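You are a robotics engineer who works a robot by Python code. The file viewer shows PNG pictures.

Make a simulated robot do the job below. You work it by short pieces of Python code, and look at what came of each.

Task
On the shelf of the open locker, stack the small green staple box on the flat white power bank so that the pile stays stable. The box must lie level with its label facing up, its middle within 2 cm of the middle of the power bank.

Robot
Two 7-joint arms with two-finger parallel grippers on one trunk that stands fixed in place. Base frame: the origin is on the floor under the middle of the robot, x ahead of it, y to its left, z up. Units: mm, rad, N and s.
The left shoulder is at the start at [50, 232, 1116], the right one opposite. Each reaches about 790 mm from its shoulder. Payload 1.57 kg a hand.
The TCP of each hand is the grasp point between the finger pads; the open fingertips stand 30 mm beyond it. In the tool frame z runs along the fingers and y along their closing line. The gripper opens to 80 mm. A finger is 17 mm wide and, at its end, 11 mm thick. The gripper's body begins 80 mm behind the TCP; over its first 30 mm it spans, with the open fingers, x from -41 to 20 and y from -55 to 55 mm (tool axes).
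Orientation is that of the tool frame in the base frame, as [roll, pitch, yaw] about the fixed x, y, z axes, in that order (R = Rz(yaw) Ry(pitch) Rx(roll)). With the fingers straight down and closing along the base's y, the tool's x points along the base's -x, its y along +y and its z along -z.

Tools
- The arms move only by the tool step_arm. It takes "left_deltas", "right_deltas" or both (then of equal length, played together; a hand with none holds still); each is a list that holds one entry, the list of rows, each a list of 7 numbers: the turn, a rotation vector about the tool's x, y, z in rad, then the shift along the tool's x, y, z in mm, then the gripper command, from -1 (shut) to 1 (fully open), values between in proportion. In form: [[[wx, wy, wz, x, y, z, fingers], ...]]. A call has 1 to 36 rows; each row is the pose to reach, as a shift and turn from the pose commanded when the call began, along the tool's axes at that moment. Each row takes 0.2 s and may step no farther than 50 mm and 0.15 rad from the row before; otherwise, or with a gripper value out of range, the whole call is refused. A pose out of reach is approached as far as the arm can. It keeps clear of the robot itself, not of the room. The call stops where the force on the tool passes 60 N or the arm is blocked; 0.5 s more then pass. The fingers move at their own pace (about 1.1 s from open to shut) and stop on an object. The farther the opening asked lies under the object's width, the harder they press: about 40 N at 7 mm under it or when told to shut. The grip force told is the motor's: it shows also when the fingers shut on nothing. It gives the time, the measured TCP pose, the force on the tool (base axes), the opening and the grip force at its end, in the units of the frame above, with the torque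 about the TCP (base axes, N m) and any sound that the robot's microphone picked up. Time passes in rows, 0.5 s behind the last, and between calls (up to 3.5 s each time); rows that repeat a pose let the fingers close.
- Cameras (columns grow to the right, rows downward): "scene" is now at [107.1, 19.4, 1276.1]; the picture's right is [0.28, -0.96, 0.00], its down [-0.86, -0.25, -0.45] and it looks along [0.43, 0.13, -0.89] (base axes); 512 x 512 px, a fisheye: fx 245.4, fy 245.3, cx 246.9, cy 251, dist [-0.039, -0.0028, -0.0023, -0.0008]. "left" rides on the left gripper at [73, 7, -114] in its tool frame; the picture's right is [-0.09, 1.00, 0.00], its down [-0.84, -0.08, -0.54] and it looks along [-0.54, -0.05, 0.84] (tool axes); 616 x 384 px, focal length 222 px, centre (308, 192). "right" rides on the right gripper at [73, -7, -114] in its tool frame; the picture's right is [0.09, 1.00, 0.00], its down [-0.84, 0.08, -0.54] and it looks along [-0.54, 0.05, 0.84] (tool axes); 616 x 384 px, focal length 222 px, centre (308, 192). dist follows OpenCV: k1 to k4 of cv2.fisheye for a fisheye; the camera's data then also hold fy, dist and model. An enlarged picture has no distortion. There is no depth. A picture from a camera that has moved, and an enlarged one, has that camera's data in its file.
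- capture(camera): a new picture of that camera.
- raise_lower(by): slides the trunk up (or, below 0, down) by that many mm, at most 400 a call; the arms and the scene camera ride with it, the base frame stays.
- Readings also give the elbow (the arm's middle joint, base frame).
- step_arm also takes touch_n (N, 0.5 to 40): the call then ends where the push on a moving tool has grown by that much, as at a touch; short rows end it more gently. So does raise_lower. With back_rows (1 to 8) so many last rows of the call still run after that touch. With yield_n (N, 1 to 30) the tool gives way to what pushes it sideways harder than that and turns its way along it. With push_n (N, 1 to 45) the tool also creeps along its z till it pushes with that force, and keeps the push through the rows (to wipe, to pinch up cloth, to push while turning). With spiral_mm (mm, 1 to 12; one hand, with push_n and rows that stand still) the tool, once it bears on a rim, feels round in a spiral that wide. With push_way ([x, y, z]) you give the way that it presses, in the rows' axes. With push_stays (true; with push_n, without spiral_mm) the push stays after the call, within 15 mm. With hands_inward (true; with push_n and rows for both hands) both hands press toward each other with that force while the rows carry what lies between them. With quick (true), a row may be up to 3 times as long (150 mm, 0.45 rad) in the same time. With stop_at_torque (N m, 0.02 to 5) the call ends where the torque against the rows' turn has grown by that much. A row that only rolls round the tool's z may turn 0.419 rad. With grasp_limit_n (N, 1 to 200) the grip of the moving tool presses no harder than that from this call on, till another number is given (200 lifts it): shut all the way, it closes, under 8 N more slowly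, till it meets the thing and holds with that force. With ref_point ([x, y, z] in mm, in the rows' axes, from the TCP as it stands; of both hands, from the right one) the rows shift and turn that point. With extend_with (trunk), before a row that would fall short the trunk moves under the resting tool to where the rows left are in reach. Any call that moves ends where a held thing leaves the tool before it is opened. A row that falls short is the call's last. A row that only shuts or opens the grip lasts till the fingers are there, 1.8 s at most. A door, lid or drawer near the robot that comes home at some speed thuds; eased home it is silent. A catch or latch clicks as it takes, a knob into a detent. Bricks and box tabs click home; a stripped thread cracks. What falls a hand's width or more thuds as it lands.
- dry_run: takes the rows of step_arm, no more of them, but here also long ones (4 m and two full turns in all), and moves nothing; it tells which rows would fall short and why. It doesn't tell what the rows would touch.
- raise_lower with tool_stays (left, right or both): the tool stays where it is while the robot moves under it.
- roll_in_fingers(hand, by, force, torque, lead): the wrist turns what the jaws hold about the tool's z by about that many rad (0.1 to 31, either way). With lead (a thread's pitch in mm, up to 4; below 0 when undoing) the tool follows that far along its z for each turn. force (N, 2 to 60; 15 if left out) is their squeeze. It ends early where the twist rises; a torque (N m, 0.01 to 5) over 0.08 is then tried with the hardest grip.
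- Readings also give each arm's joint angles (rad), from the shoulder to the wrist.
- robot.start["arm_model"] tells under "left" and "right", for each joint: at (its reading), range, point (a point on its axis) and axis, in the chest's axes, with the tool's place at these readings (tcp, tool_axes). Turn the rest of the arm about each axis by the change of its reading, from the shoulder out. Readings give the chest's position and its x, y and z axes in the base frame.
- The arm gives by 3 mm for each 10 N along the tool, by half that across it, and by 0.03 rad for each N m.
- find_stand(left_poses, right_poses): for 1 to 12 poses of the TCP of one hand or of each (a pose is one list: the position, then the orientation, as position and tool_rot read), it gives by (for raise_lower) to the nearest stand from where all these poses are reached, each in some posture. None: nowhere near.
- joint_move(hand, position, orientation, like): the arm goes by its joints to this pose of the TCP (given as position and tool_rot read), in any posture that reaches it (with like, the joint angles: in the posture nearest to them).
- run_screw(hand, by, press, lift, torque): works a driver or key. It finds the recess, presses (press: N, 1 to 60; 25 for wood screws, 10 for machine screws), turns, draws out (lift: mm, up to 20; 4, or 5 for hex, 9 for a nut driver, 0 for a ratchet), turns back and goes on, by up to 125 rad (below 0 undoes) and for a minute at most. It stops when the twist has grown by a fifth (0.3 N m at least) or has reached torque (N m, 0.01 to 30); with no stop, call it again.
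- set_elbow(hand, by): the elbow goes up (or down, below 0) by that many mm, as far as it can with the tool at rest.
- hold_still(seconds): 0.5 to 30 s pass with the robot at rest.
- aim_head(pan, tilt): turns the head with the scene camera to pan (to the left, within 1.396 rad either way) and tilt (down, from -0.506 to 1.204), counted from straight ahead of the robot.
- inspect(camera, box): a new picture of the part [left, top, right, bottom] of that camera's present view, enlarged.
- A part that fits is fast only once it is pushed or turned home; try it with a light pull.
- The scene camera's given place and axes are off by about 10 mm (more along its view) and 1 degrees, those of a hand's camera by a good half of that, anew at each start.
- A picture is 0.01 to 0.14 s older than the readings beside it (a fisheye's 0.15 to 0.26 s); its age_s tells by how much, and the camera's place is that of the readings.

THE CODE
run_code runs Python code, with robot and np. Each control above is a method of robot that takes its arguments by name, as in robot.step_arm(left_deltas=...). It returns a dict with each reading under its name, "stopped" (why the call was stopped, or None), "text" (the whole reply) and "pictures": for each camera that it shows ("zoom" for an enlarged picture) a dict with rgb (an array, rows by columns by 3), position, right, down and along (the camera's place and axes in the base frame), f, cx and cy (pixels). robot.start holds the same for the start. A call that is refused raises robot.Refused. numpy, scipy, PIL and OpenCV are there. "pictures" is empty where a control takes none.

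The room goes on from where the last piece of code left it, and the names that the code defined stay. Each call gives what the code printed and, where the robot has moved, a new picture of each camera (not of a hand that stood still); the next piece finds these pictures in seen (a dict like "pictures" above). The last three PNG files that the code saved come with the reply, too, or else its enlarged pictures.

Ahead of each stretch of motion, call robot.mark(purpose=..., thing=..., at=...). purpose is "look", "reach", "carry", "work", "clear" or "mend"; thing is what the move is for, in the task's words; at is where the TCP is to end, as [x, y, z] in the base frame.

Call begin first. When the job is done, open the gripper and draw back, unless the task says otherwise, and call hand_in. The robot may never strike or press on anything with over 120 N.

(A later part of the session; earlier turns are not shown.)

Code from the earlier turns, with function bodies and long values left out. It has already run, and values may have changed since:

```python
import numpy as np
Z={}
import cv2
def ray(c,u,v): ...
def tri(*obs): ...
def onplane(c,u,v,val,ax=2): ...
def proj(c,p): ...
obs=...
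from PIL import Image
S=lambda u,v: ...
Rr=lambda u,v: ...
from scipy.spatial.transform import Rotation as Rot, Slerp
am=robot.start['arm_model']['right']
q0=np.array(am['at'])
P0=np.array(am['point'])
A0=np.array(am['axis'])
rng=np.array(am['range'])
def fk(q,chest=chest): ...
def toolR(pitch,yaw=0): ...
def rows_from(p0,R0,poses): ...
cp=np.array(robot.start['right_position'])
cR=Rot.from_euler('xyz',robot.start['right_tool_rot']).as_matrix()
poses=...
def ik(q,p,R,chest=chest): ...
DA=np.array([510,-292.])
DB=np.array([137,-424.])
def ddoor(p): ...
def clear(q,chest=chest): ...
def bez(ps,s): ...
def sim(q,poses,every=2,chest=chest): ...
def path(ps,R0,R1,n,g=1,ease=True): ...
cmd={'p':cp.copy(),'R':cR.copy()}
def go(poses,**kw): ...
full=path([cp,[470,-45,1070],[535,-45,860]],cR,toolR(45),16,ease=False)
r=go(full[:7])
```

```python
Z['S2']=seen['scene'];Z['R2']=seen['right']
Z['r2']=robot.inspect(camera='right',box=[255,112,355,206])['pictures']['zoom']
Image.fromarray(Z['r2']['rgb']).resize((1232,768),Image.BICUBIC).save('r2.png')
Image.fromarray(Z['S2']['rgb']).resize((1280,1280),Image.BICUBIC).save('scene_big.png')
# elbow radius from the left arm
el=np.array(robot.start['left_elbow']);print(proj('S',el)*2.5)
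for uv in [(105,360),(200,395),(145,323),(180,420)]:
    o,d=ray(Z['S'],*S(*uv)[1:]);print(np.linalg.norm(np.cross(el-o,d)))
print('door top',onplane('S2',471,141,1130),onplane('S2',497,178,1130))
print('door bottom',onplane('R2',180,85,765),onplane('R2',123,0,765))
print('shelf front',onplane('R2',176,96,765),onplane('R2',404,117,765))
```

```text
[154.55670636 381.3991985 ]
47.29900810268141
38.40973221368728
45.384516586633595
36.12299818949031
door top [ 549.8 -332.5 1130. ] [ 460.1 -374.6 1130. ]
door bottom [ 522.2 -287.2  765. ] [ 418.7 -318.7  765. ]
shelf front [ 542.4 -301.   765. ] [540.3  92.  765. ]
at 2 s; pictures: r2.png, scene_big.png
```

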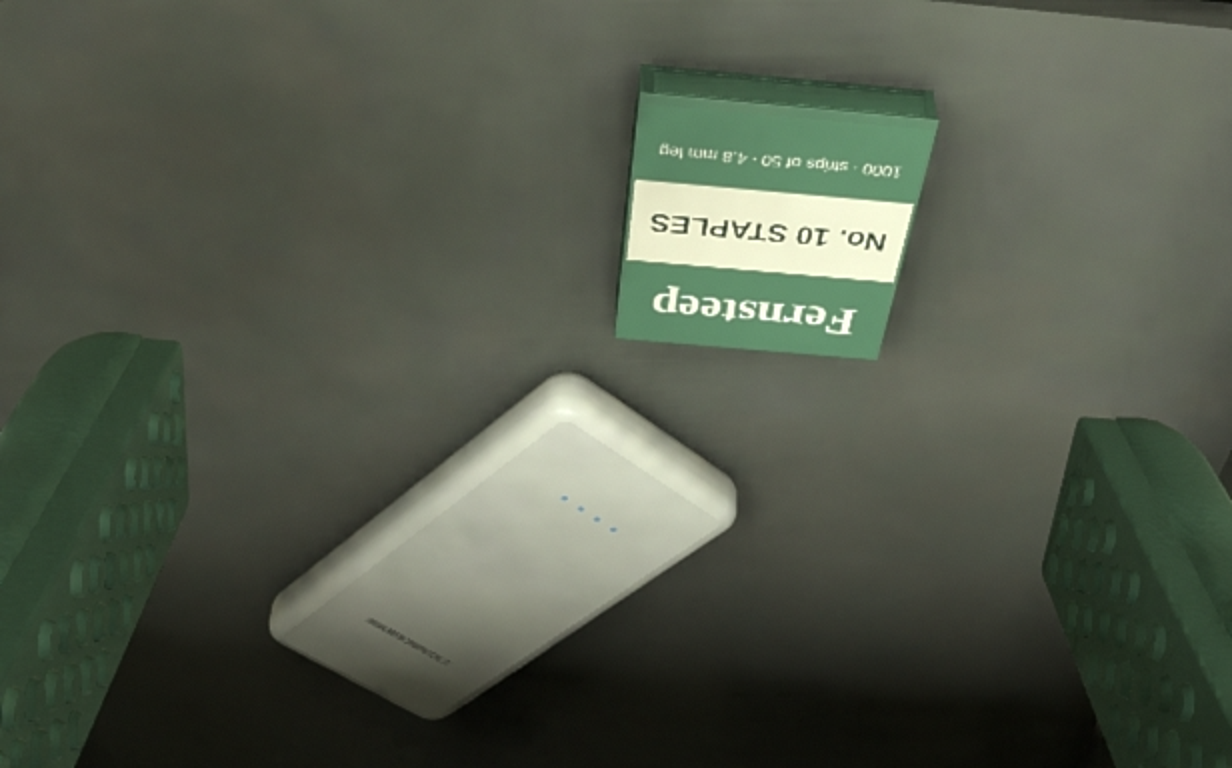

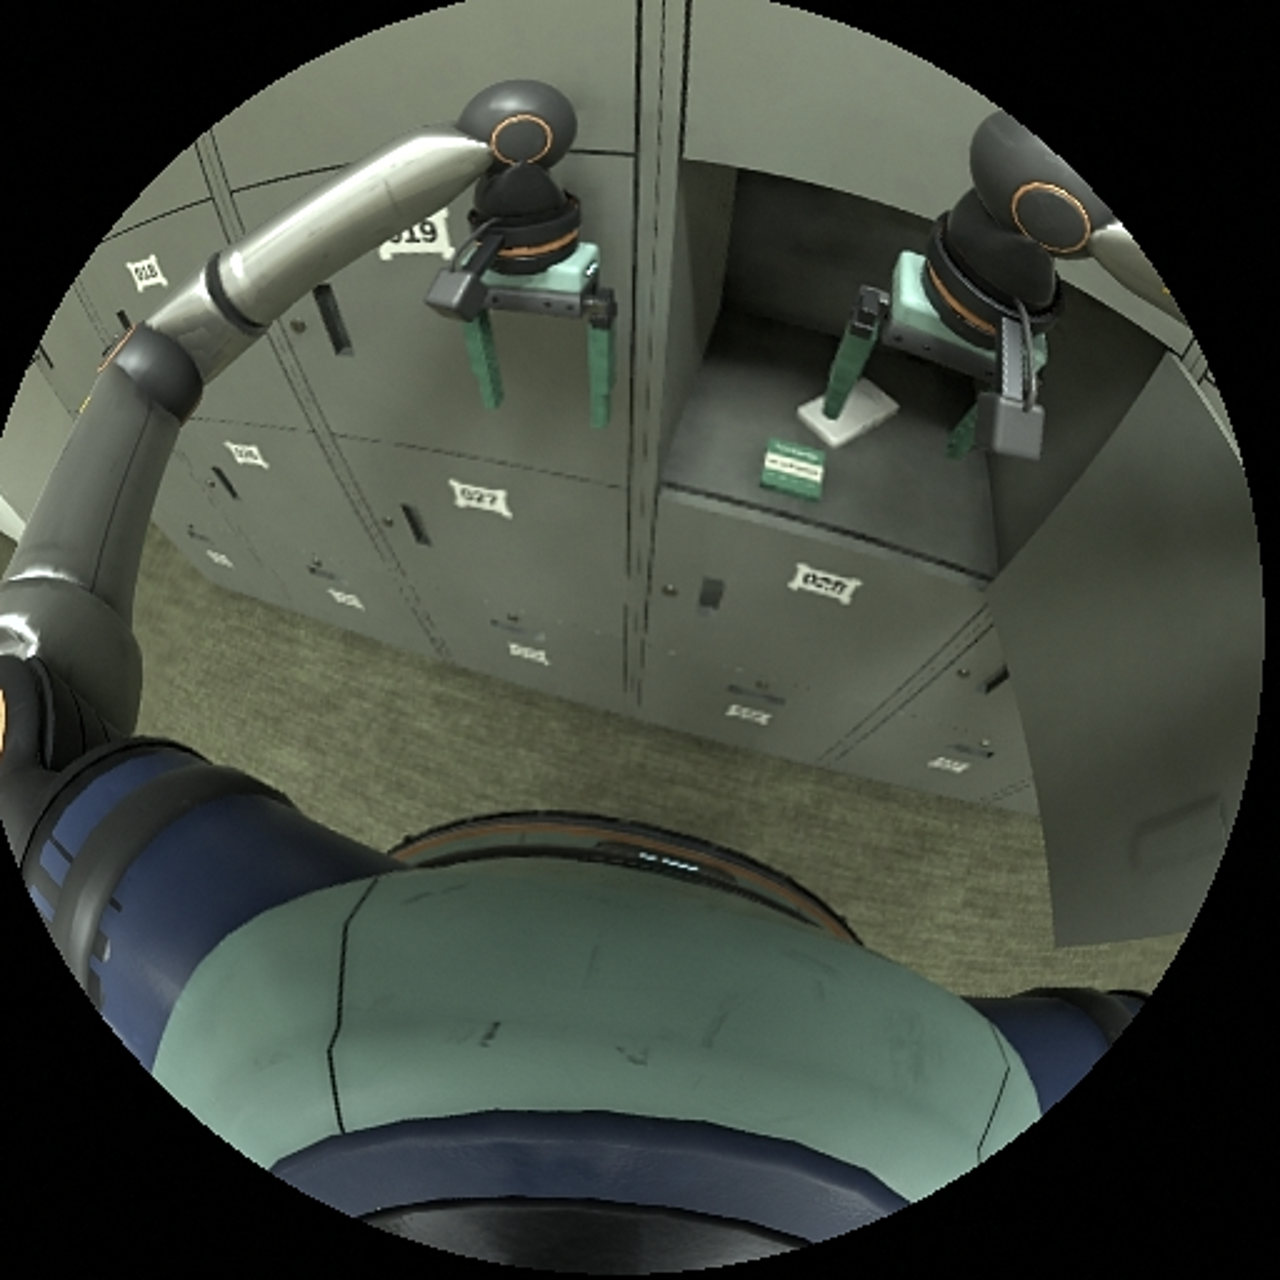

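```python
h=lambda n,u,v:(n,(u+.5)/2-.5,(v+.5)/2-.5)
new={'BL':(878,360),'BR':(616,338),'FR':(639,92),'FL':(939,120),'FRb':(641,64),'FLb':(934,91),'led1':(613.5,530),'led4':(564.5,498),'T':(448,662),'M':(368,620)}
for k,uv in new.items():
    obs[k].append(h('r2',*uv))
    print(k,tri(*obs[k]),tri(*[o for o in obs[k] if o[0][0]=='r']))
qn=np.array(r['right_joint angles'])
leg2=path([cmd['p'],[520,-42,985],[560,-45,860]],cmd['R'],toolR(50),9)
q=sim(qn,leg2,1)
q=sim(q,path([[560,-45,860],[580,-45,795]],toolR(50),toolR(50),4))
q=sim(q,path([[580,-45,795],[580,-45,860],[715,-110,860],[715,-110,812]],toolR(50),toolR(50),8))
```

```text
BL (array([628.4, -11.9, 782.7]), [1.6, 2.5, 1.0]) (array([640.8,  -7.8, 768.3]), [1.5, 1.5])
BR (array([630.2, -76.8, 782.7]), [1.4, 3.7, 3.9, 1.0]) (array([635.7, -75.4, 773.9]), [1.6, 1.6])
FR (array([560.1, -77.5, 780.8]), [1.0, 2.9, 3.4, 1.2]) (array([568.7, -75.5, 767. ]), [1.3, 1.3])
FL (array([560.2, -11.4, 780.6]), [0.6, 3.1, 3.1, 0.5]) (array([570.2,  -7. , 764.8]), [1.4, 1.4])
FRb (array([561. , -77.5, 769.4]), [1.4, 3.1, 3.7, 1.4]) (array([569.6, -75.3, 755.2]), [1.3, 1.3])
FLb (array([561.6, -11.4, 768.3]), [0.4, 3.4, 3.5, 0.4]) (array([570.9,  -7. , 752.7]), [1.5, 1.5])
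led1 (array([689.6, -72.6, 791.6]), [2.0, 2.6, 1.2]) (array([701.2, -71.1, 780.1]), [1.5, 1.5])
led4 (array([677.5, -86.5, 792.5]), [1.7, 2.3, 1.3]) (array([689.6, -85.3, 780.4]), [1.3, 1.3])
T (array([ 748.8, -116.9,  796.5]), [2.5, 2.4, 1.6]) (array([ 763.2, -116.4,  784.1]), [1.1, 1.1])
M (array([ 729.8, -139.5,  798. ]), [2.5, 2.6, 1.8]) (array([ 744.7, -139.7,  784.7]), [1.3, 1.3])
[ 445.  -74. 1023.] el [ 284. -345. 1256.] wr [ 369.  -75. 1219.] (112, 123) [ 2.13  0.46 -1.85  1.9  -1.47  1.34 -1.74]
[ 461.  -68. 1012.] el [ 292. -336. 1251.] wr [ 379.  -68. 1205.] (111, 120) [ 2.1   0.43 -1.87  1.87 -1.53  1.3  -1.73]
[480. -61. 997.] el [ 300. -326. 1243.] wr [ 389.  -61. 1186.] (109, 114) [ 2.06  0.39 -1.91  1.83 -1.61  1.25 -1.7 ]
[499. -55. 977.] el [ 308. -316. 1232.] wr [ 399.  -55. 1161.] (106, 107) [ 2.02  0.36 -1.95  1.79 -1.71  1.2  -1.67]
[517. -50. 953.] el [ 317. -306. 1220.] wr [ 408.  -50. 1132.] (99, 99) [ 1.97  0.32 -1.99  1.76 -1.81  1.15 -1.62]
[532. -47. 927.] el [ 324. -297. 1205.] wr [ 415.  -47. 1101.] (90, 90) [ 1.91  0.29 -2.04  1.72 -1.93  1.1  -1.56]
[545. -45. 901.] el [ 331. -289. 1189.] wr [ 420.  -45. 1070.] (82, 82) [ 1.86  0.26 -2.08  1.68 -2.04  1.05 -1.5 ]
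[554. -45. 878.] el [ 335. -283. 1173.] wr [ 423.  -45. 1042.] (77, 77) [ 1.8   0.24 -2.11  1.65 -2.13  1.02 -1.44]
[560. -45. 860.] el [ 338. -279. 1161.] wr [ 425.  -45. 1021.] (74, 74) [ 1.76  0.22 -2.14  1.62 -2.21  1.01 -1.4 ]
[570. -45. 828.] el [ 342. -270. 1138.] wr [435. -45. 988.] (77, 77) [ 1.68  0.19 -2.17  1.53 -2.26  0.96 -1.39]
[580. -45. 795.] el [ 344. -260. 1114.] wr [445. -45. 956.] (85, 85) [ 1.6   0.15 -2.19  1.42 -2.3   0.91 -1.39]
[594. -52. 827.] el [ 343. -268. 1134.] wr [459. -52. 988.] (79, 79) [ 1.67  0.18 -2.17  1.43 -2.22  0.9  -1.47]
[647. -78. 846.] el [ 343. -269. 1134.] wr [ 513.  -77. 1007.] (78, 78) [ 1.67  0.18 -2.16  1.21 -2.05  0.79 -1.73]
[ 701. -103.  835.] el [ 345. -249. 1103.] wr [ 566. -103.  996.] (95, 95) [ 1.56  0.12 -2.12  0.85 -1.86  0.69 -2.06]
[ 715. -110.  812.] el [ 343. -232. 1076.] wr [ 580. -110.  973.] (113, 113) [ 1.47  0.06 -2.09  0.65 -1.79  0.64 -2.21]
at 2 s; pictures: none, as the robot has not moved
```

```python
leg2=path([cmd['p'],[512,-38,985],[560,-44,860]],cmd['R'],toolR(50),9)
r=go(leg2)
```

```text
stopped None
clock: 4.2
right_position: [559.6, -43.0, 859.9]
right_tool_rot: [-3.139, 0.703, -3.14]
right_contact_force: [-0.3, -0.1, 1.1]
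right_wrist_torque: [-0.02, 0.0, 0.01]
right_gripper_width: 80.1
right_gripper_force: 0.0
right_joint angles: [1.756, 0.211, -2.135, 1.611, -2.21, 1.011, -1.401]
right_elbow: [340.4, -277.1, 1160.3]
right joints allow a turn about the tool's z of: [5.061, -1.745]
trunk travel left (down, up): [-285.0, 158.0]
chest position: [-0.3, -0.3, 1116.5]
chest axes: [[1.0, 0.0, 0.0001], [0.0, 1.0, 0.0], [-0.0001, 0.0, 1.0]]
head pan, tilt: [0.283, 1.101]
door clearance (75, 75)
at 4 s; pictures: scene, right
```

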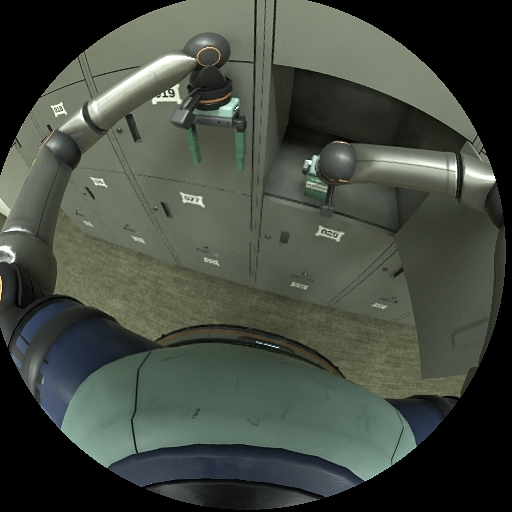

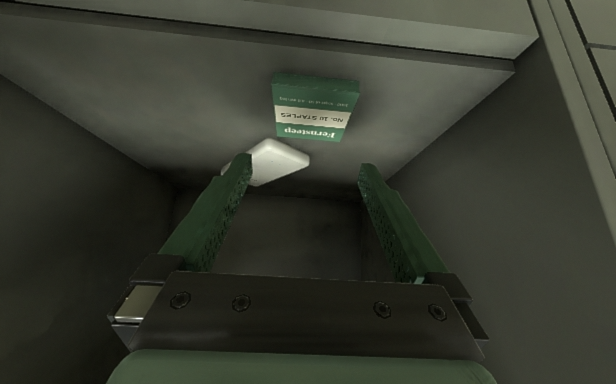

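```python
Z['S3']=seen['scene'];Z['R3']=seen['right'];r3=r
Z['r3']=robot.inspect(camera='right',box=[260,66,370,148])['pictures']['zoom']
Z['r3b']=robot.inspect(camera='right',box=[210,125,390,200])['pictures']['zoom']
def big(n,g=1.0):
    a=(255*(Z[n]['rgb']/255.)**g).astype(np.uint8)
    Image.fromarray(a).resize((a.shape[1]*2,a.shape[0]*2),Image.BICUBIC).save(n+'.png')
big('r3',.7);big('r3b',.8)
```

```text
at 4 s; pictures: r3.png, r3b.png
```

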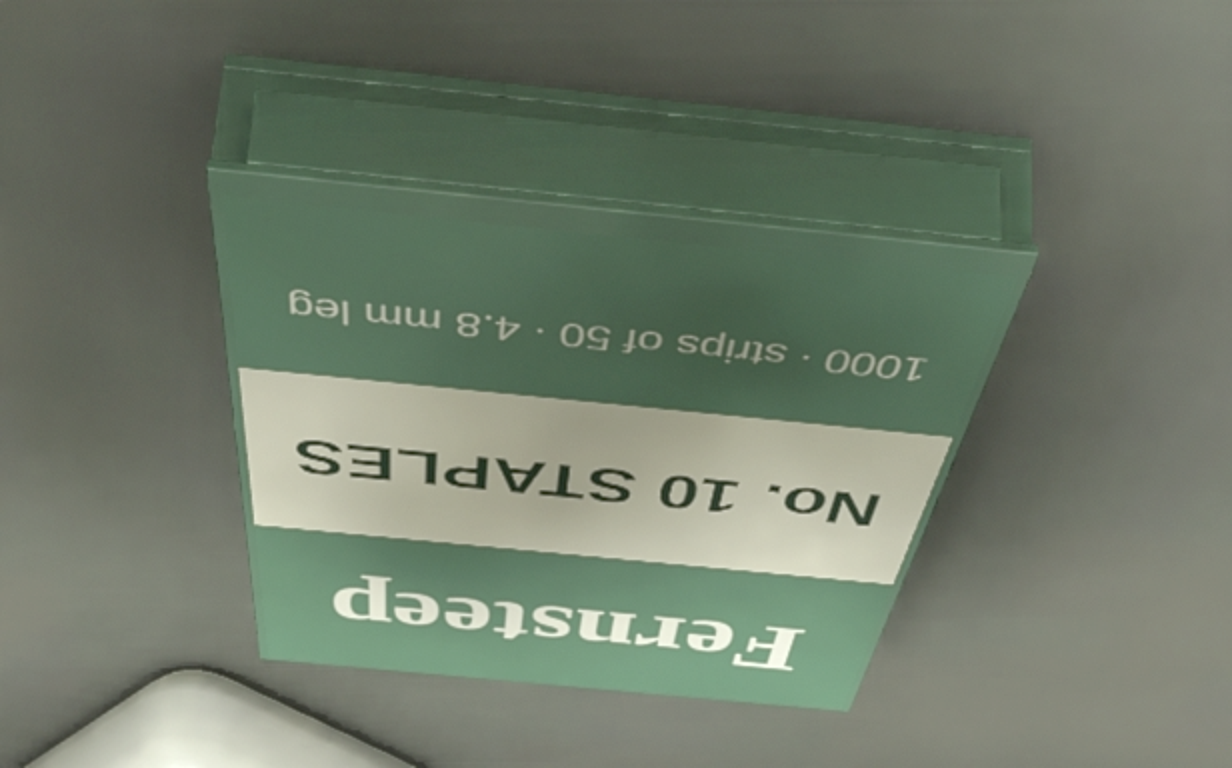

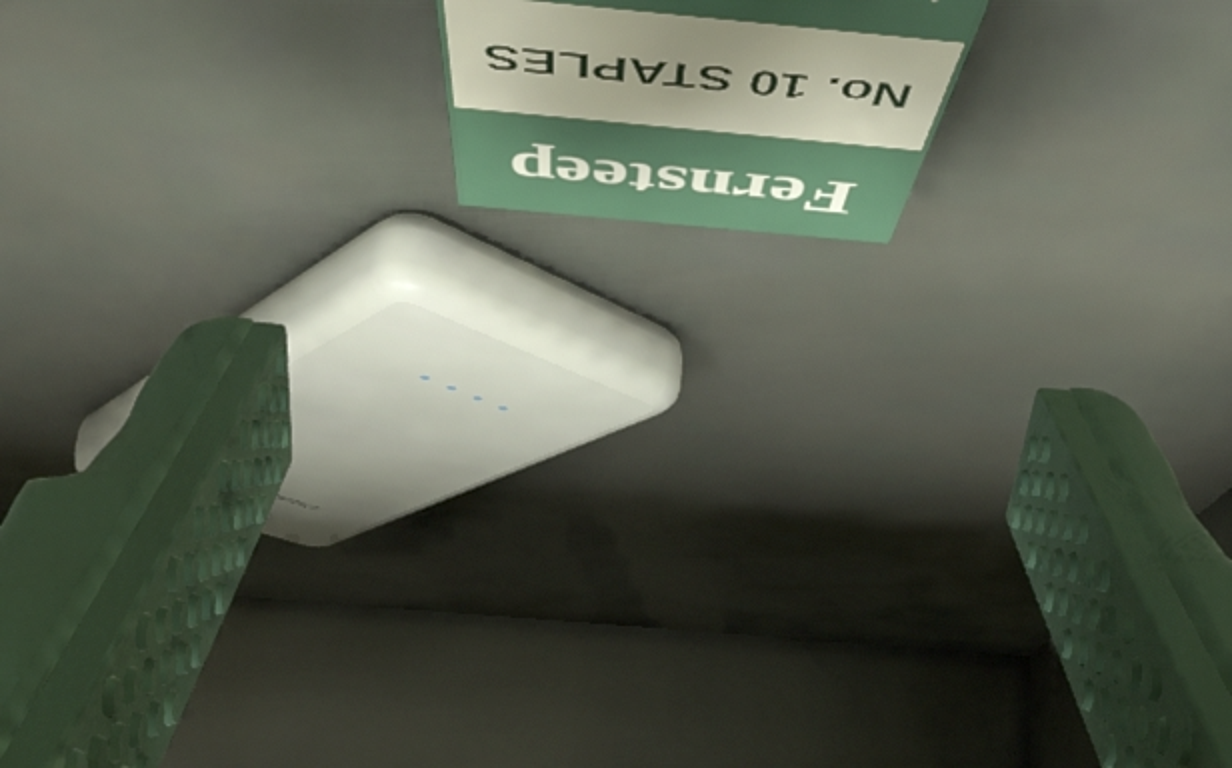

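```python
from scipy.optimize import least_squares
for k,uv in {'BL':(849,712),'BR':(260,658),'FR':(208,168),'FL':(1037,252),'FRb':(225,56),'FLb':(1030,140)}.items(): obs[k].append(h('r3',*uv))
for k,uv in {'led1':(503,408.5),'led4':(425,377.5),'T':(317,508)}.items(): obs[k].append(h('r3b',*uv))
for k in obs: print(k,tri(*obs[k]),tri(*[o for o in obs[k] if o[0][0]=='r']))
tp=np.array(r3['right_position']);tR=Rot.from_euler('xyz',r3['right_tool_rot']).as_matrix()
tips={(8.5,-40,30):(286,324),(-8.5,-40,30):(291,463),(8.5,40,30):(1038,388),(-8.5,40,30):(1007,518)}
for t,uv in tips.items(): print(t,uv,(proj('r3b',tp+tR@np.array(t))*2).round())
def corr(c,e):
    c=dict(Z[c] if isinstance(c,str) else c);M=np.c_[c['right'],c['down'],c['along']]
    c['position']=c['position']+M@e[:3];M=M@Rot.from_rotvec(e[3:]).as_matrix()
    c['right'],c['down'],c['along']=M.T;return c
def pts_of(x):
    cx,cy,zt,yaw,L,W,H=x[:7];Rz=Rot.from_euler('z',yaw).as_matrix();c=np.array([cx,cy,zt])
    d={'BL':(L/2,W/2,0),'BR':(L/2,-W/2,0),'FR':(-L/2,-W/2,0),'FL':(-L/2,W/2,0),'FRb':(-L/2,-W/2,-H),'FLb':(-L/2,W/2,-H)}
    P={k:c+Rz@np.array(v) for k,v in d.items()}
    for i,k in enumerate(['led1','led4','T','M']):P[k]=np.r_[x[8+2*i:10+2*i],x[7]]
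    return P
def res(x,wt):
    P=pts_of(x);E={'s':x[16:22],'r':x[22:28],'l':x[28:34]};out=[]
    for k,os in obs.items():
        for c,u,v in os: out+=list((proj(corr(c,E[c[0]]),P[k])-[u,v])/Z[c]['f']/0.0012)
    for t,uv in tips.items():
        c,u,v=h('r3b',*uv);out+=list(wt*(proj(corr(c,E['r']),tp+tR@np.array(t))-[u,v])/Z[c]['f']/0.006)
    for k,s in (('s',1),('r',.6),('l',.6)): out+=list(E[k][:3]/(7*s))+list(E[k][3:]/(.012*s))
    return np.array(out)
x0=np.r_[595,-45,780,0,68,66,14,785,690,-72,677,-86,750,-117,730,-140,np.zeros(18)]
for wt in (0,1):
    sol=least_squares(res,x0,args=(wt,),x_scale='jac');x=sol.x;sd=np.sqrt(np.diag(np.linalg.inv(sol.jac.T@sol.jac)))
    np.set_printoptions(suppress=True,linewidth=160)
    print(wt,sol.cost,x[:16].round(3),sd[:8].round(2));print(x[16:].reshape(3,6).round(3))
```

```text
BL (array([625.9, -11.9, 785.4]), [1.3, 3.0, 0.8, 1.5]) (array([624.6, -12.2, 786. ]), [2.5, 1.4, 1.7])
BR (array([629.9, -76.1, 783.1]), [2.1, 3.9, 3.8, 0.5, 2.6]) (array([628.7, -75.4, 782.5]), [2.9, 1.1, 2.5])
FR (array([560. , -76.5, 781.6]), [2.0, 3.6, 3.1, 0.3, 3.7]) (array([562.4, -75.7, 777.8]), [3.2, 0.5, 3.4])
FL (array([559.4, -11. , 782.2]), [0.8, 3.7, 2.8, 0.3, 2.1]) (array([553.1, -13.1, 788.5]), [2.9, 1.4, 1.8])
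FRb (array([561. , -76.5, 770.1]), [2.4, 3.6, 3.5, 0.5, 3.6]) (array([564. , -75.5, 765.3]), [3.1, 0.5, 3.2])
FLb (array([560.9, -11. , 769.9]), [0.8, 3.9, 3.2, 0.3, 2.2]) (array([553.8, -13.2, 777.4]), [3.2, 1.5, 1.9])
led1 (array([694.2, -71.6, 787.6]), [2.8, 2.7, 0.5, 2.7]) (array([695.2, -70.9, 786. ]), [2.5, 1.1, 2.1])
led4 (array([683.4, -85.5, 787.4]), [3.0, 2.5, 0.4, 3.0]) (array([685. , -84.7, 785.5]), [2.4, 0.9, 2.3])
T (array([ 760.9, -116.7,  787.4]), [4.3, 2.3, 0.6, 3.1]) (array([ 761.9, -115.6,  785.8]), [2.0, 0.8, 2.0])
M (array([ 729.8, -139.5,  798. ]), [2.5, 2.6, 1.8]) (array([ 744.7, -139.7,  784.7]), [1.3, 1.3])
(8.5, -40, 30) (286, 324) [279. 312.]
(-8.5, -40, 30) (291, 463) [287. 461.]
(8.5, 40, 30) (1038, 388) [1057.  379.]
(-8.5, 40, 30) (1007, 518) [1022.  520.]
0 17.679997602274167 [ 593.266  -40.187  784.909    0.003   71.442   65.635   11.078  788.956  695.863  -67.922  684.603  -82.053  762.404 -113.041  744.746 -136.569] [2.02 2.99 2.19 0.   0.55 0.35 0.21 2.03]
[[ 4.555 -3.267  5.937 -0.002 -0.008 -0.009]
 [-0.529  3.444 -8.481  0.002  0.008  0.003]
 [ 1.481 -1.62  -2.483  0.007  0.002 -0.003]]
1 19.5245013911336 [ 594.354  -40.436  781.752    0.002   71.851   65.733   11.069  786.091  697.259  -68.339  685.881  -82.492  764.314 -113.702  746.421 -137.305] [1.72 0.51 1.02 0.   0.5  0.34 0.21 0.78]
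[[ 3.785 -1.372  6.743 -0.001 -0.007 -0.008]
 [-0.532  0.032 -7.087 -0.002  0.007  0.004]
 [ 1.639 -2.366 -1.329  0.007  0.004 -0.002]]
at 4 s; pictures: none, as the robot has not moved
```

```python
G=np.array([580,-41.2,801.])
robot.mark(purpose='reach',thing='small green staple box',at=G.tolist())
r=go(path([cmd['p'],[574,-41.2,828],G],cmd['R'],toolR(50),13,ease=False),touch_n=4)
r4=r
Z['r4']=robot.inspect(camera='right',box=[215,105,405,215])['pictures']['zoom'];big('r4',.7)
```

```text
stopped None
clock: 7.3
right_position: [580.8, -42.4, 800.7]
right_tool_rot: [-3.137, 0.703, -3.14]
right_contact_force: [0.2, -0.2, 0.1]
right_wrist_torque: [0.04, -0.03, 0.03]
right_gripper_width: 80.1
right_gripper_force: 0.0
right_joint angles: [1.609, 0.147, -2.175, 1.422, -2.292, 0.922, -1.4]
right_elbow: [345.6, -259.3, 1116.7]
right joints allow a turn about the tool's z of: [5.061, -1.745]
trunk travel left (down, up): [-285.0, 158.0]
chest position: [-0.2, -0.3, 1116.5]
chest axes: [[1.0, 0.0, 0.0], [0.0, 1.0, 0.0], [0.0, 0.0, 1.0]]
head pan, tilt: [0.283, 1.101]
door clearance (86, 86)
at 7 s; pictures: scene, right, r4.png
```

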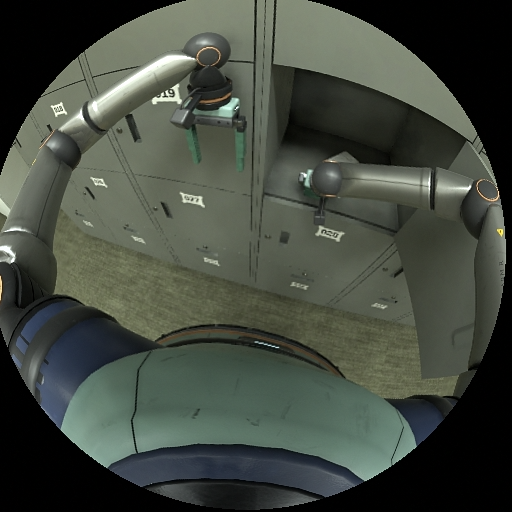

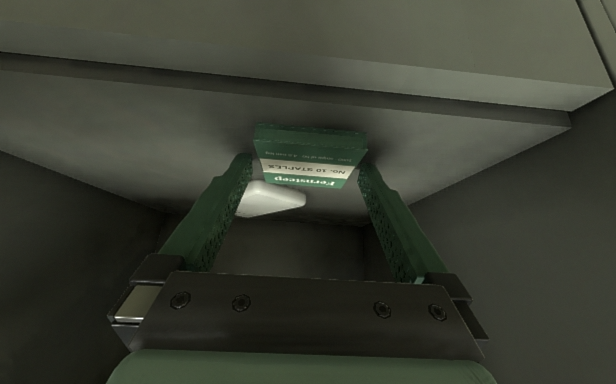

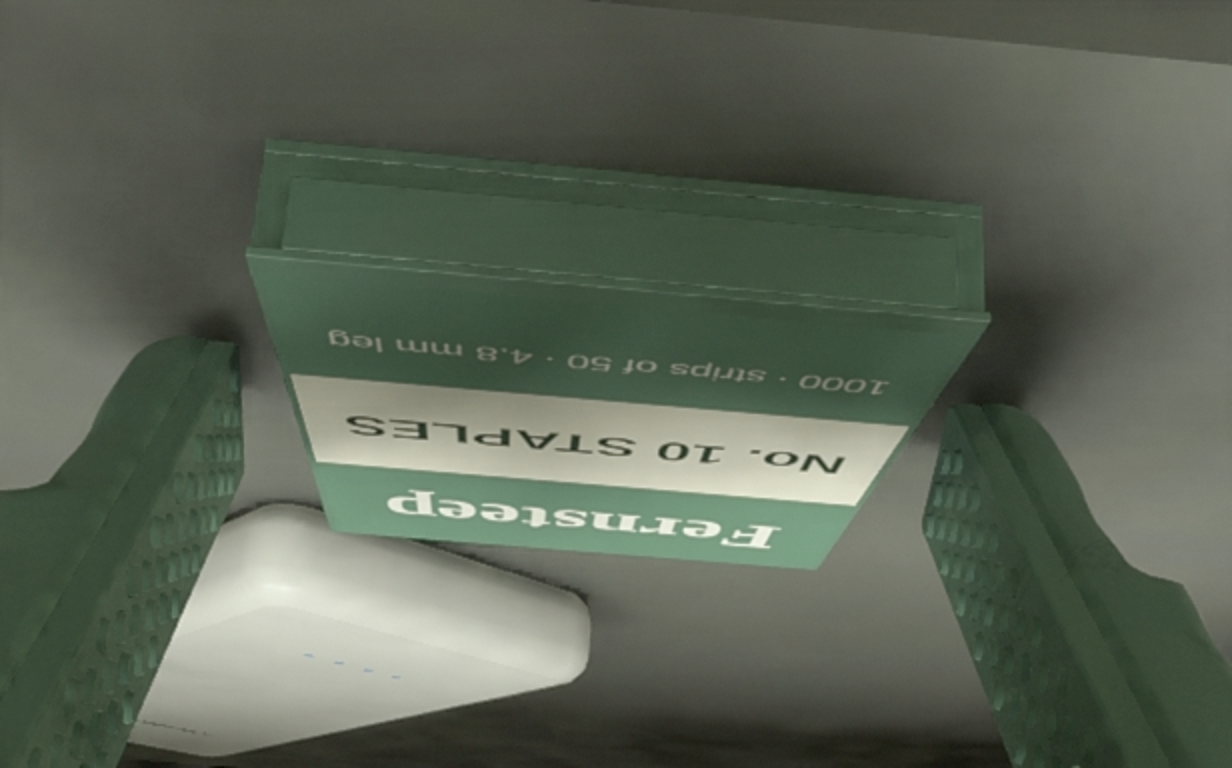

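```python
for k,uv in {'BL':(817,570),'BR':(330,531),'FR':(247,253),'FL':(990,319),'FRb':(267,139),'FLb':(981,206),'led1':(396,677),'led4':(309,655.5)}.items(): obs[k].append(h('r4',*uv))
for wt in (0,1):
    sol=least_squares(res,x0,args=(wt,),x_scale='jac');x=sol.x;sd=np.sqrt(np.diag(np.linalg.inv(sol.jac.T@sol.jac)))
    print(wt,sol.cost,x[:16].round(3),sd[:8].round(2));print(x[16:].reshape(3,6).round(3))
Er=x[22:28];Es=x[16:22];zt=x[7];zs=x[2]-x[6]
# silhouette fit of the power bank as a rounded slab
sil={'r2':[(520,399),(420,474),(300,575),(600,389),(700,454),(700,545),(600,609),(480,693),(300,655),(390,703)],
     's1':[(200,179),(330,108),(400,106),(445,141),(430,209),(300,286),(180,256),(230,298)]}
def pbhull(c,y):
    cx,cy,yaw,L,W=y;rr=6.;pts=[]
    Rz=Rot.from_euler('z',yaw).as_matrix()
    for sx in(-1,1):
        for sy in(-1,1):
            for zc in (zs+rr,zt-rr):
                cc=np.array([cx,cy,zc])+Rz@np.array([sx*(L/2-rr),sy*(W/2-rr),0])
                for a in np.linspace(0,2*np.pi,12,endpoint=False):
                    for b in np.linspace(-1.57,1.57,7):
                        pts.append(proj(c,cc+rr*Rz@np.array([np.cos(a)*np.cos(b),np.sin(a)*np.cos(b),np.sin(b)])))
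    from scipy.spatial import ConvexHull
    return ConvexHull(np.array(pts))
C={'r2':corr('r2',Er),'s1':corr('s1',Es)}
def r2_(y):
    out=[]
    for n,ps in sil.items():
        H=pbhull(C[n],y)
        for uv in ps:
            if n=='r2':uv=h(n,*uv)[1:]
            out.append((H.equations@np.r_[uv,1]).max())
    return out
so=least_squares(r2_,[725,-102,-.65,140,68],x_scale=[1,1,.01,1,1]);PB=so.x;print(PB,np.round(so.fun,1),zs,zt)
H=pbhull(C['r2'],PB);im=cv2.resize(Z['r2']['rgb'],None,fx=2,fy=2).copy()
cv2.polylines(im,[(H.points[H.vertices]*2).astype(np.int32)],True,(255,0,0),1);cv2.circle(im,tuple((proj(C['r2'],[PB[0],PB[1],zt])*2).astype(int).tolist()),4,(255,0,0));Image.fromarray(im).save('fit.png')
```

```text
0 37.42451172812309 [ 589.     -40.459  789.217    0.003   70.687   65.887   11.539  792.183  691.411  -68.161  680.381  -82.287  756.761 -113.055  739.453 -136.532] [1.35 2.96 1.83 0.   0.42 0.24 0.14 1.73]
[[  5.362  -5.564   2.12   -0.006  -0.01   -0.006]
 [ -1.359   8.657 -13.352   0.013   0.01    0.004]
 [  2.152  -2.019  -5.721   0.008  -0.003  -0.   ]]
1 48.95595472834794 [ 589.777  -40.419  783.356    0.      71.44    66.202   11.589  786.855  692.555  -68.481  681.326  -82.648  758.635 -113.799  740.99  -137.451] [1.22 0.51 0.76 0.   0.39 0.23 0.14 0.63]
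[[  3.262  -1.868   2.638  -0.005  -0.009  -0.005]
 [ -0.718   2.611 -12.037   0.008   0.008   0.005]
 [  3.214  -4.216  -4.365   0.009  -0.001   0.001]]
[ 718.99383276 -102.24462153   -0.67063317  143.26907849   69.99586939] [-0.1  1.5 -0.9 -1.1  1.  -0.8 -1.6  0.4 -0.8 -0.7  1.7 -0.3  1.   0.   0.3 -0.8  0.5 -0.4] 771.7661234841056 786.8552997052701
at 7 s; pictures: fit.png
```

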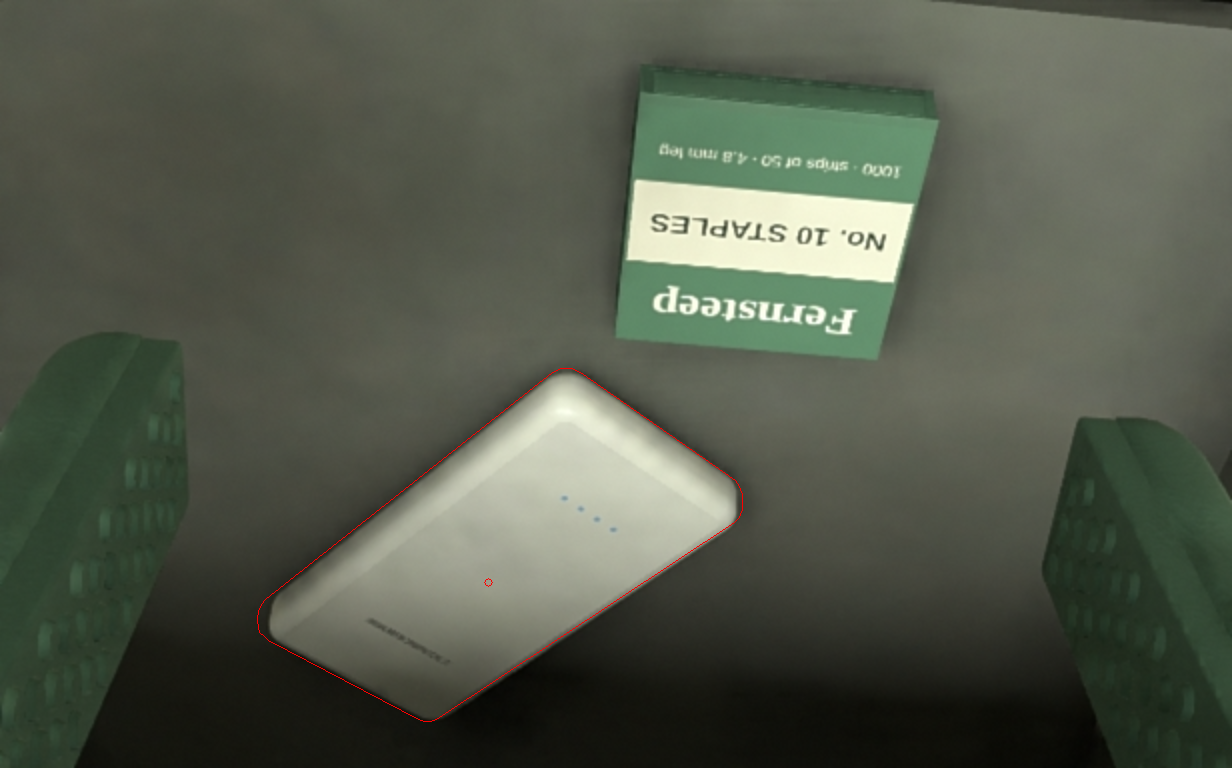

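```python
r=go([(G+[0,1,0.3],toolR(50),-1)],grasp_limit_n=20)
r5=r
Z['r5']=robot.inspect(camera='right',box=[215,105,405,215])['pictures']['zoom'];big('r5',.7)
```

```text
stopped None
clock: 8.3
right_position: [579.7, -40.2, 800.5]
right_tool_rot: [-3.137, 0.703, -3.14]
right_contact_force: [-0.1, 0.3, 0.1]
right_wrist_torque: [0.0, 0.04, 0.01]
right_gripper_width: 65.3
right_gripper_force: 18.2
right_joint angles: [1.607, 0.145, -2.175, 1.422, -2.292, 0.923, -1.4]
right_elbow: [344.2, -257.3, 1112.7]
right joints allow a turn about the tool's z of: [5.061, -1.745]
trunk travel left (down, up): [-285.0, 158.0]
chest position: [-0.2, -0.3, 1116.5]
chest axes: [[1.0, 0.0, 0.0], [0.0, 1.0, 0.0], [0.0, 0.0, 1.0]]
head pan, tilt: [0.283, 1.101]
door clearance (87, 87)
at 8 s; pictures: scene, right, r5.png
```

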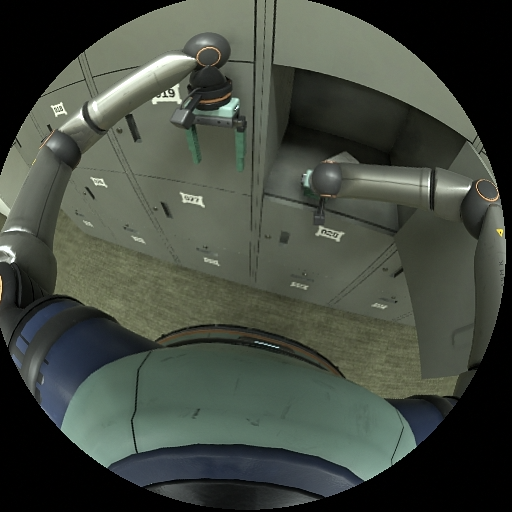

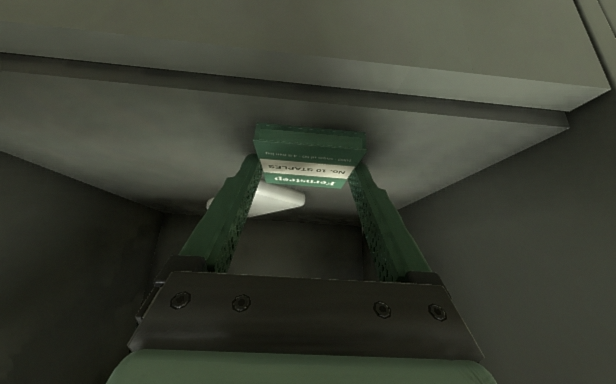

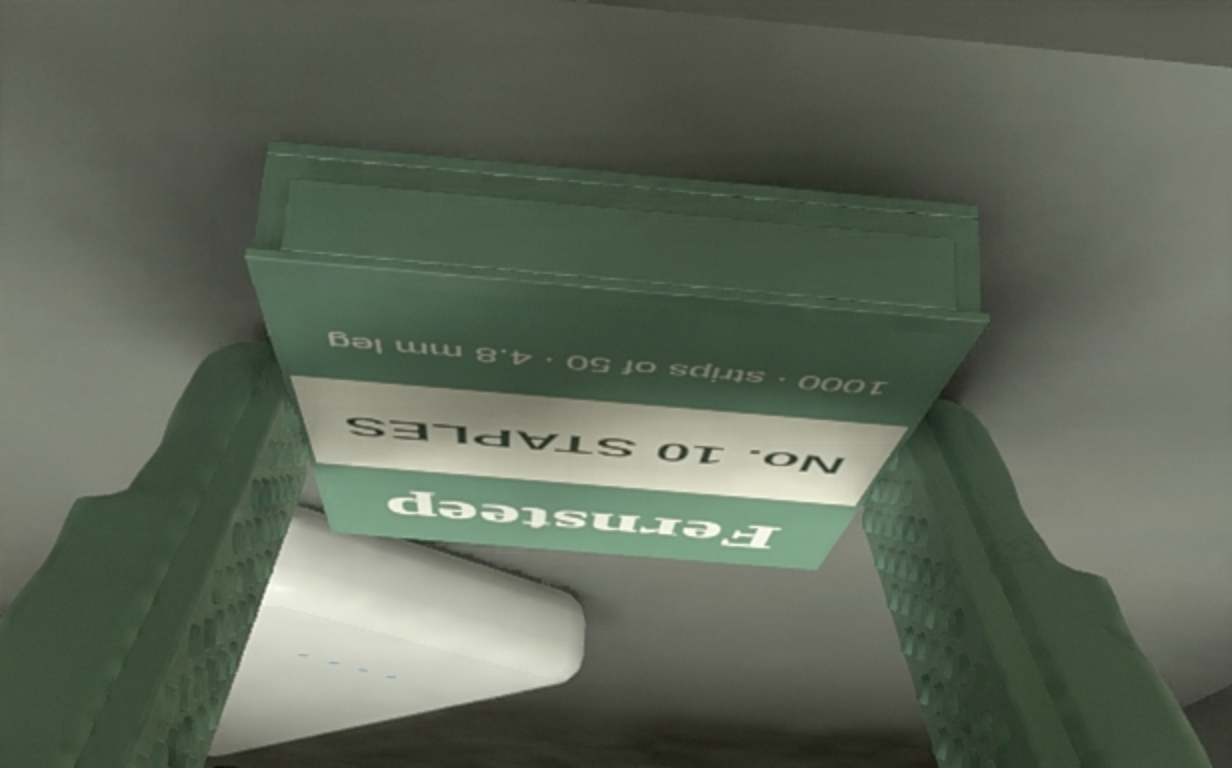

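```python
T=np.array([709.5,-101.5,816.])
robot.mark(purpose='carry',thing='small green staple box',at=T.tolist())
r=go(path([cmd['p'],[580,-40,862],[700,-97,856],T+[0,0,12]],cmd['R'],toolR(50),11,g=-1))
r6=r
Z['r6']=robot.inspect(camera='right',box=[215,105,405,215])['pictures']['zoom'];big('r6',.7)
Z['r6b']=robot.inspect(camera='right',box=[180,60,440,220])['pictures']['zoom'];big('r6b',.7)
```

```text
stopped stopped in row 8 (right hand): the held thing left the tool; the commanded pose is now the measured one
clock: 10.4
right_position: [673.1, -84.6, 847.7]
right_tool_rot: [-3.139, 0.697, -3.14]
right_contact_force: [-0.4, 0.1, 0.1]
right_wrist_torque: [-0.01, 0.01, 0.03]
right_gripper_width: 45.6
right_gripper_force: 0.0
right_joint angles: [1.627, 0.147, -2.131, 1.04, -1.955, 0.752, -1.89]
right_elbow: [345.1, -257.1, 1125.0]
right joints allow a turn about the tool's z of: [5.411, -1.047]
trunk travel left (down, up): [-285.0, 158.0]
chest position: [-0.2, -0.3, 1116.1]
chest axes: [[1.0, 0.0, 0.0], [0.0, 1.0, 0.0], [0.0, 0.0, 1.0]]
head pan, tilt: [0.283, 1.101]
heard: thud
stopped in row 8 (right hand): the held thing left the tool; the commanded pose is now the measured one
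door clearance (87, 87)
at 12 s; pictures: scene, right, r6.png, r6b.png
```

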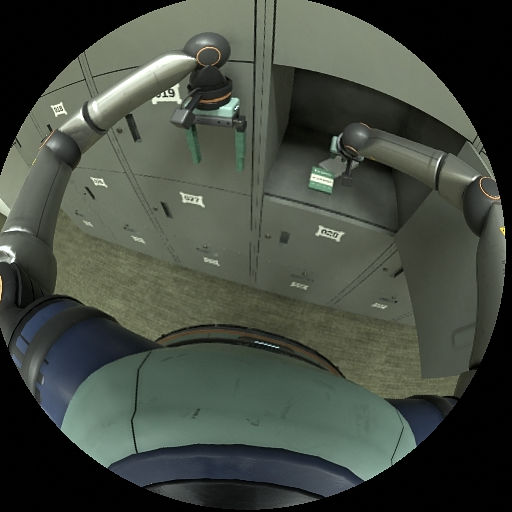

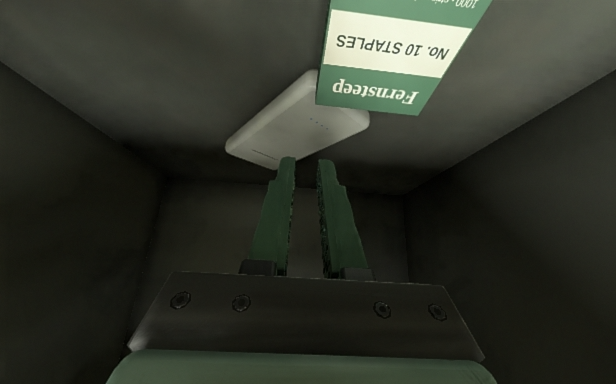

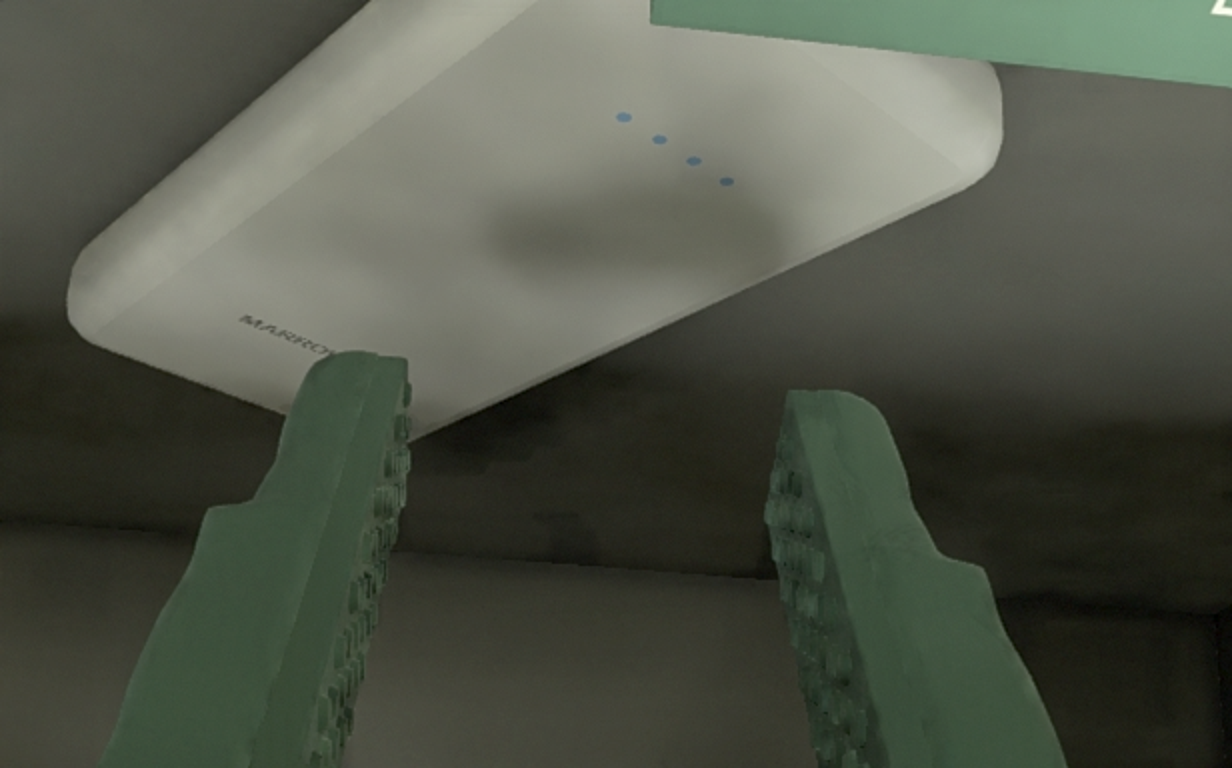

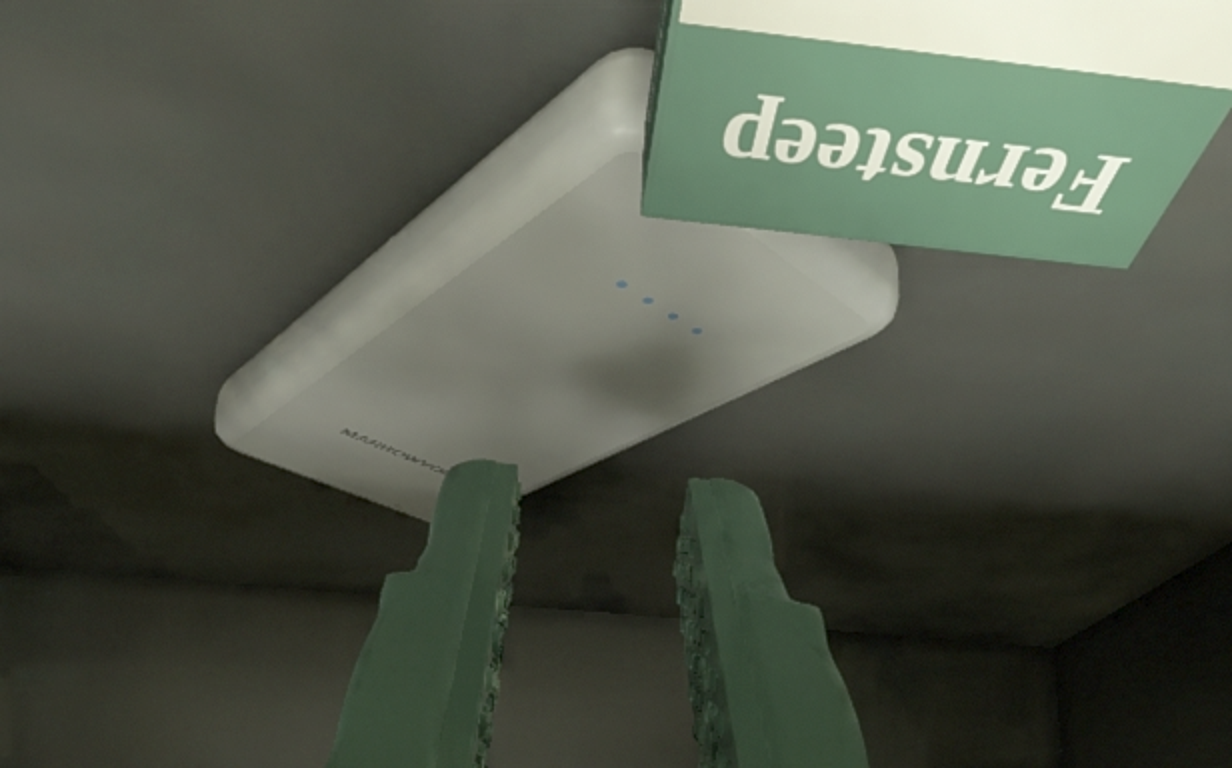

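```python
Z['s6']=robot.inspect(camera='scene',box=[298,145,362,205])['pictures']['zoom'];big('s6',.8)
Z['l6']=robot.inspect(camera='left',box=[150,190,220,255])['pictures']['zoom'];big('l6',.8)
Z['r6c']=robot.inspect(camera='right',box=[290,0,500,130])['pictures']['zoom'];big('r6c',.7)
for k,uv in {'led1':(727,181.5),'led4':(624,117.5),'M':(243,319)}.items():
    print(k,onplane(corr('r6',Er),*h('r6',*uv)[1:],zt),pts_of(x)[k].round(1))
```

```text
led1 [691.4 -68.9 786.9] [692.6 -68.5 786.9]
led4 [680.3 -83.2 786.9] [681.3 -82.6 786.9]
M [ 740.1 -137.7  786.9] [ 741.  -137.5  786.9]
at 12 s; pictures: s6.png, l6.png, r6c.png
```

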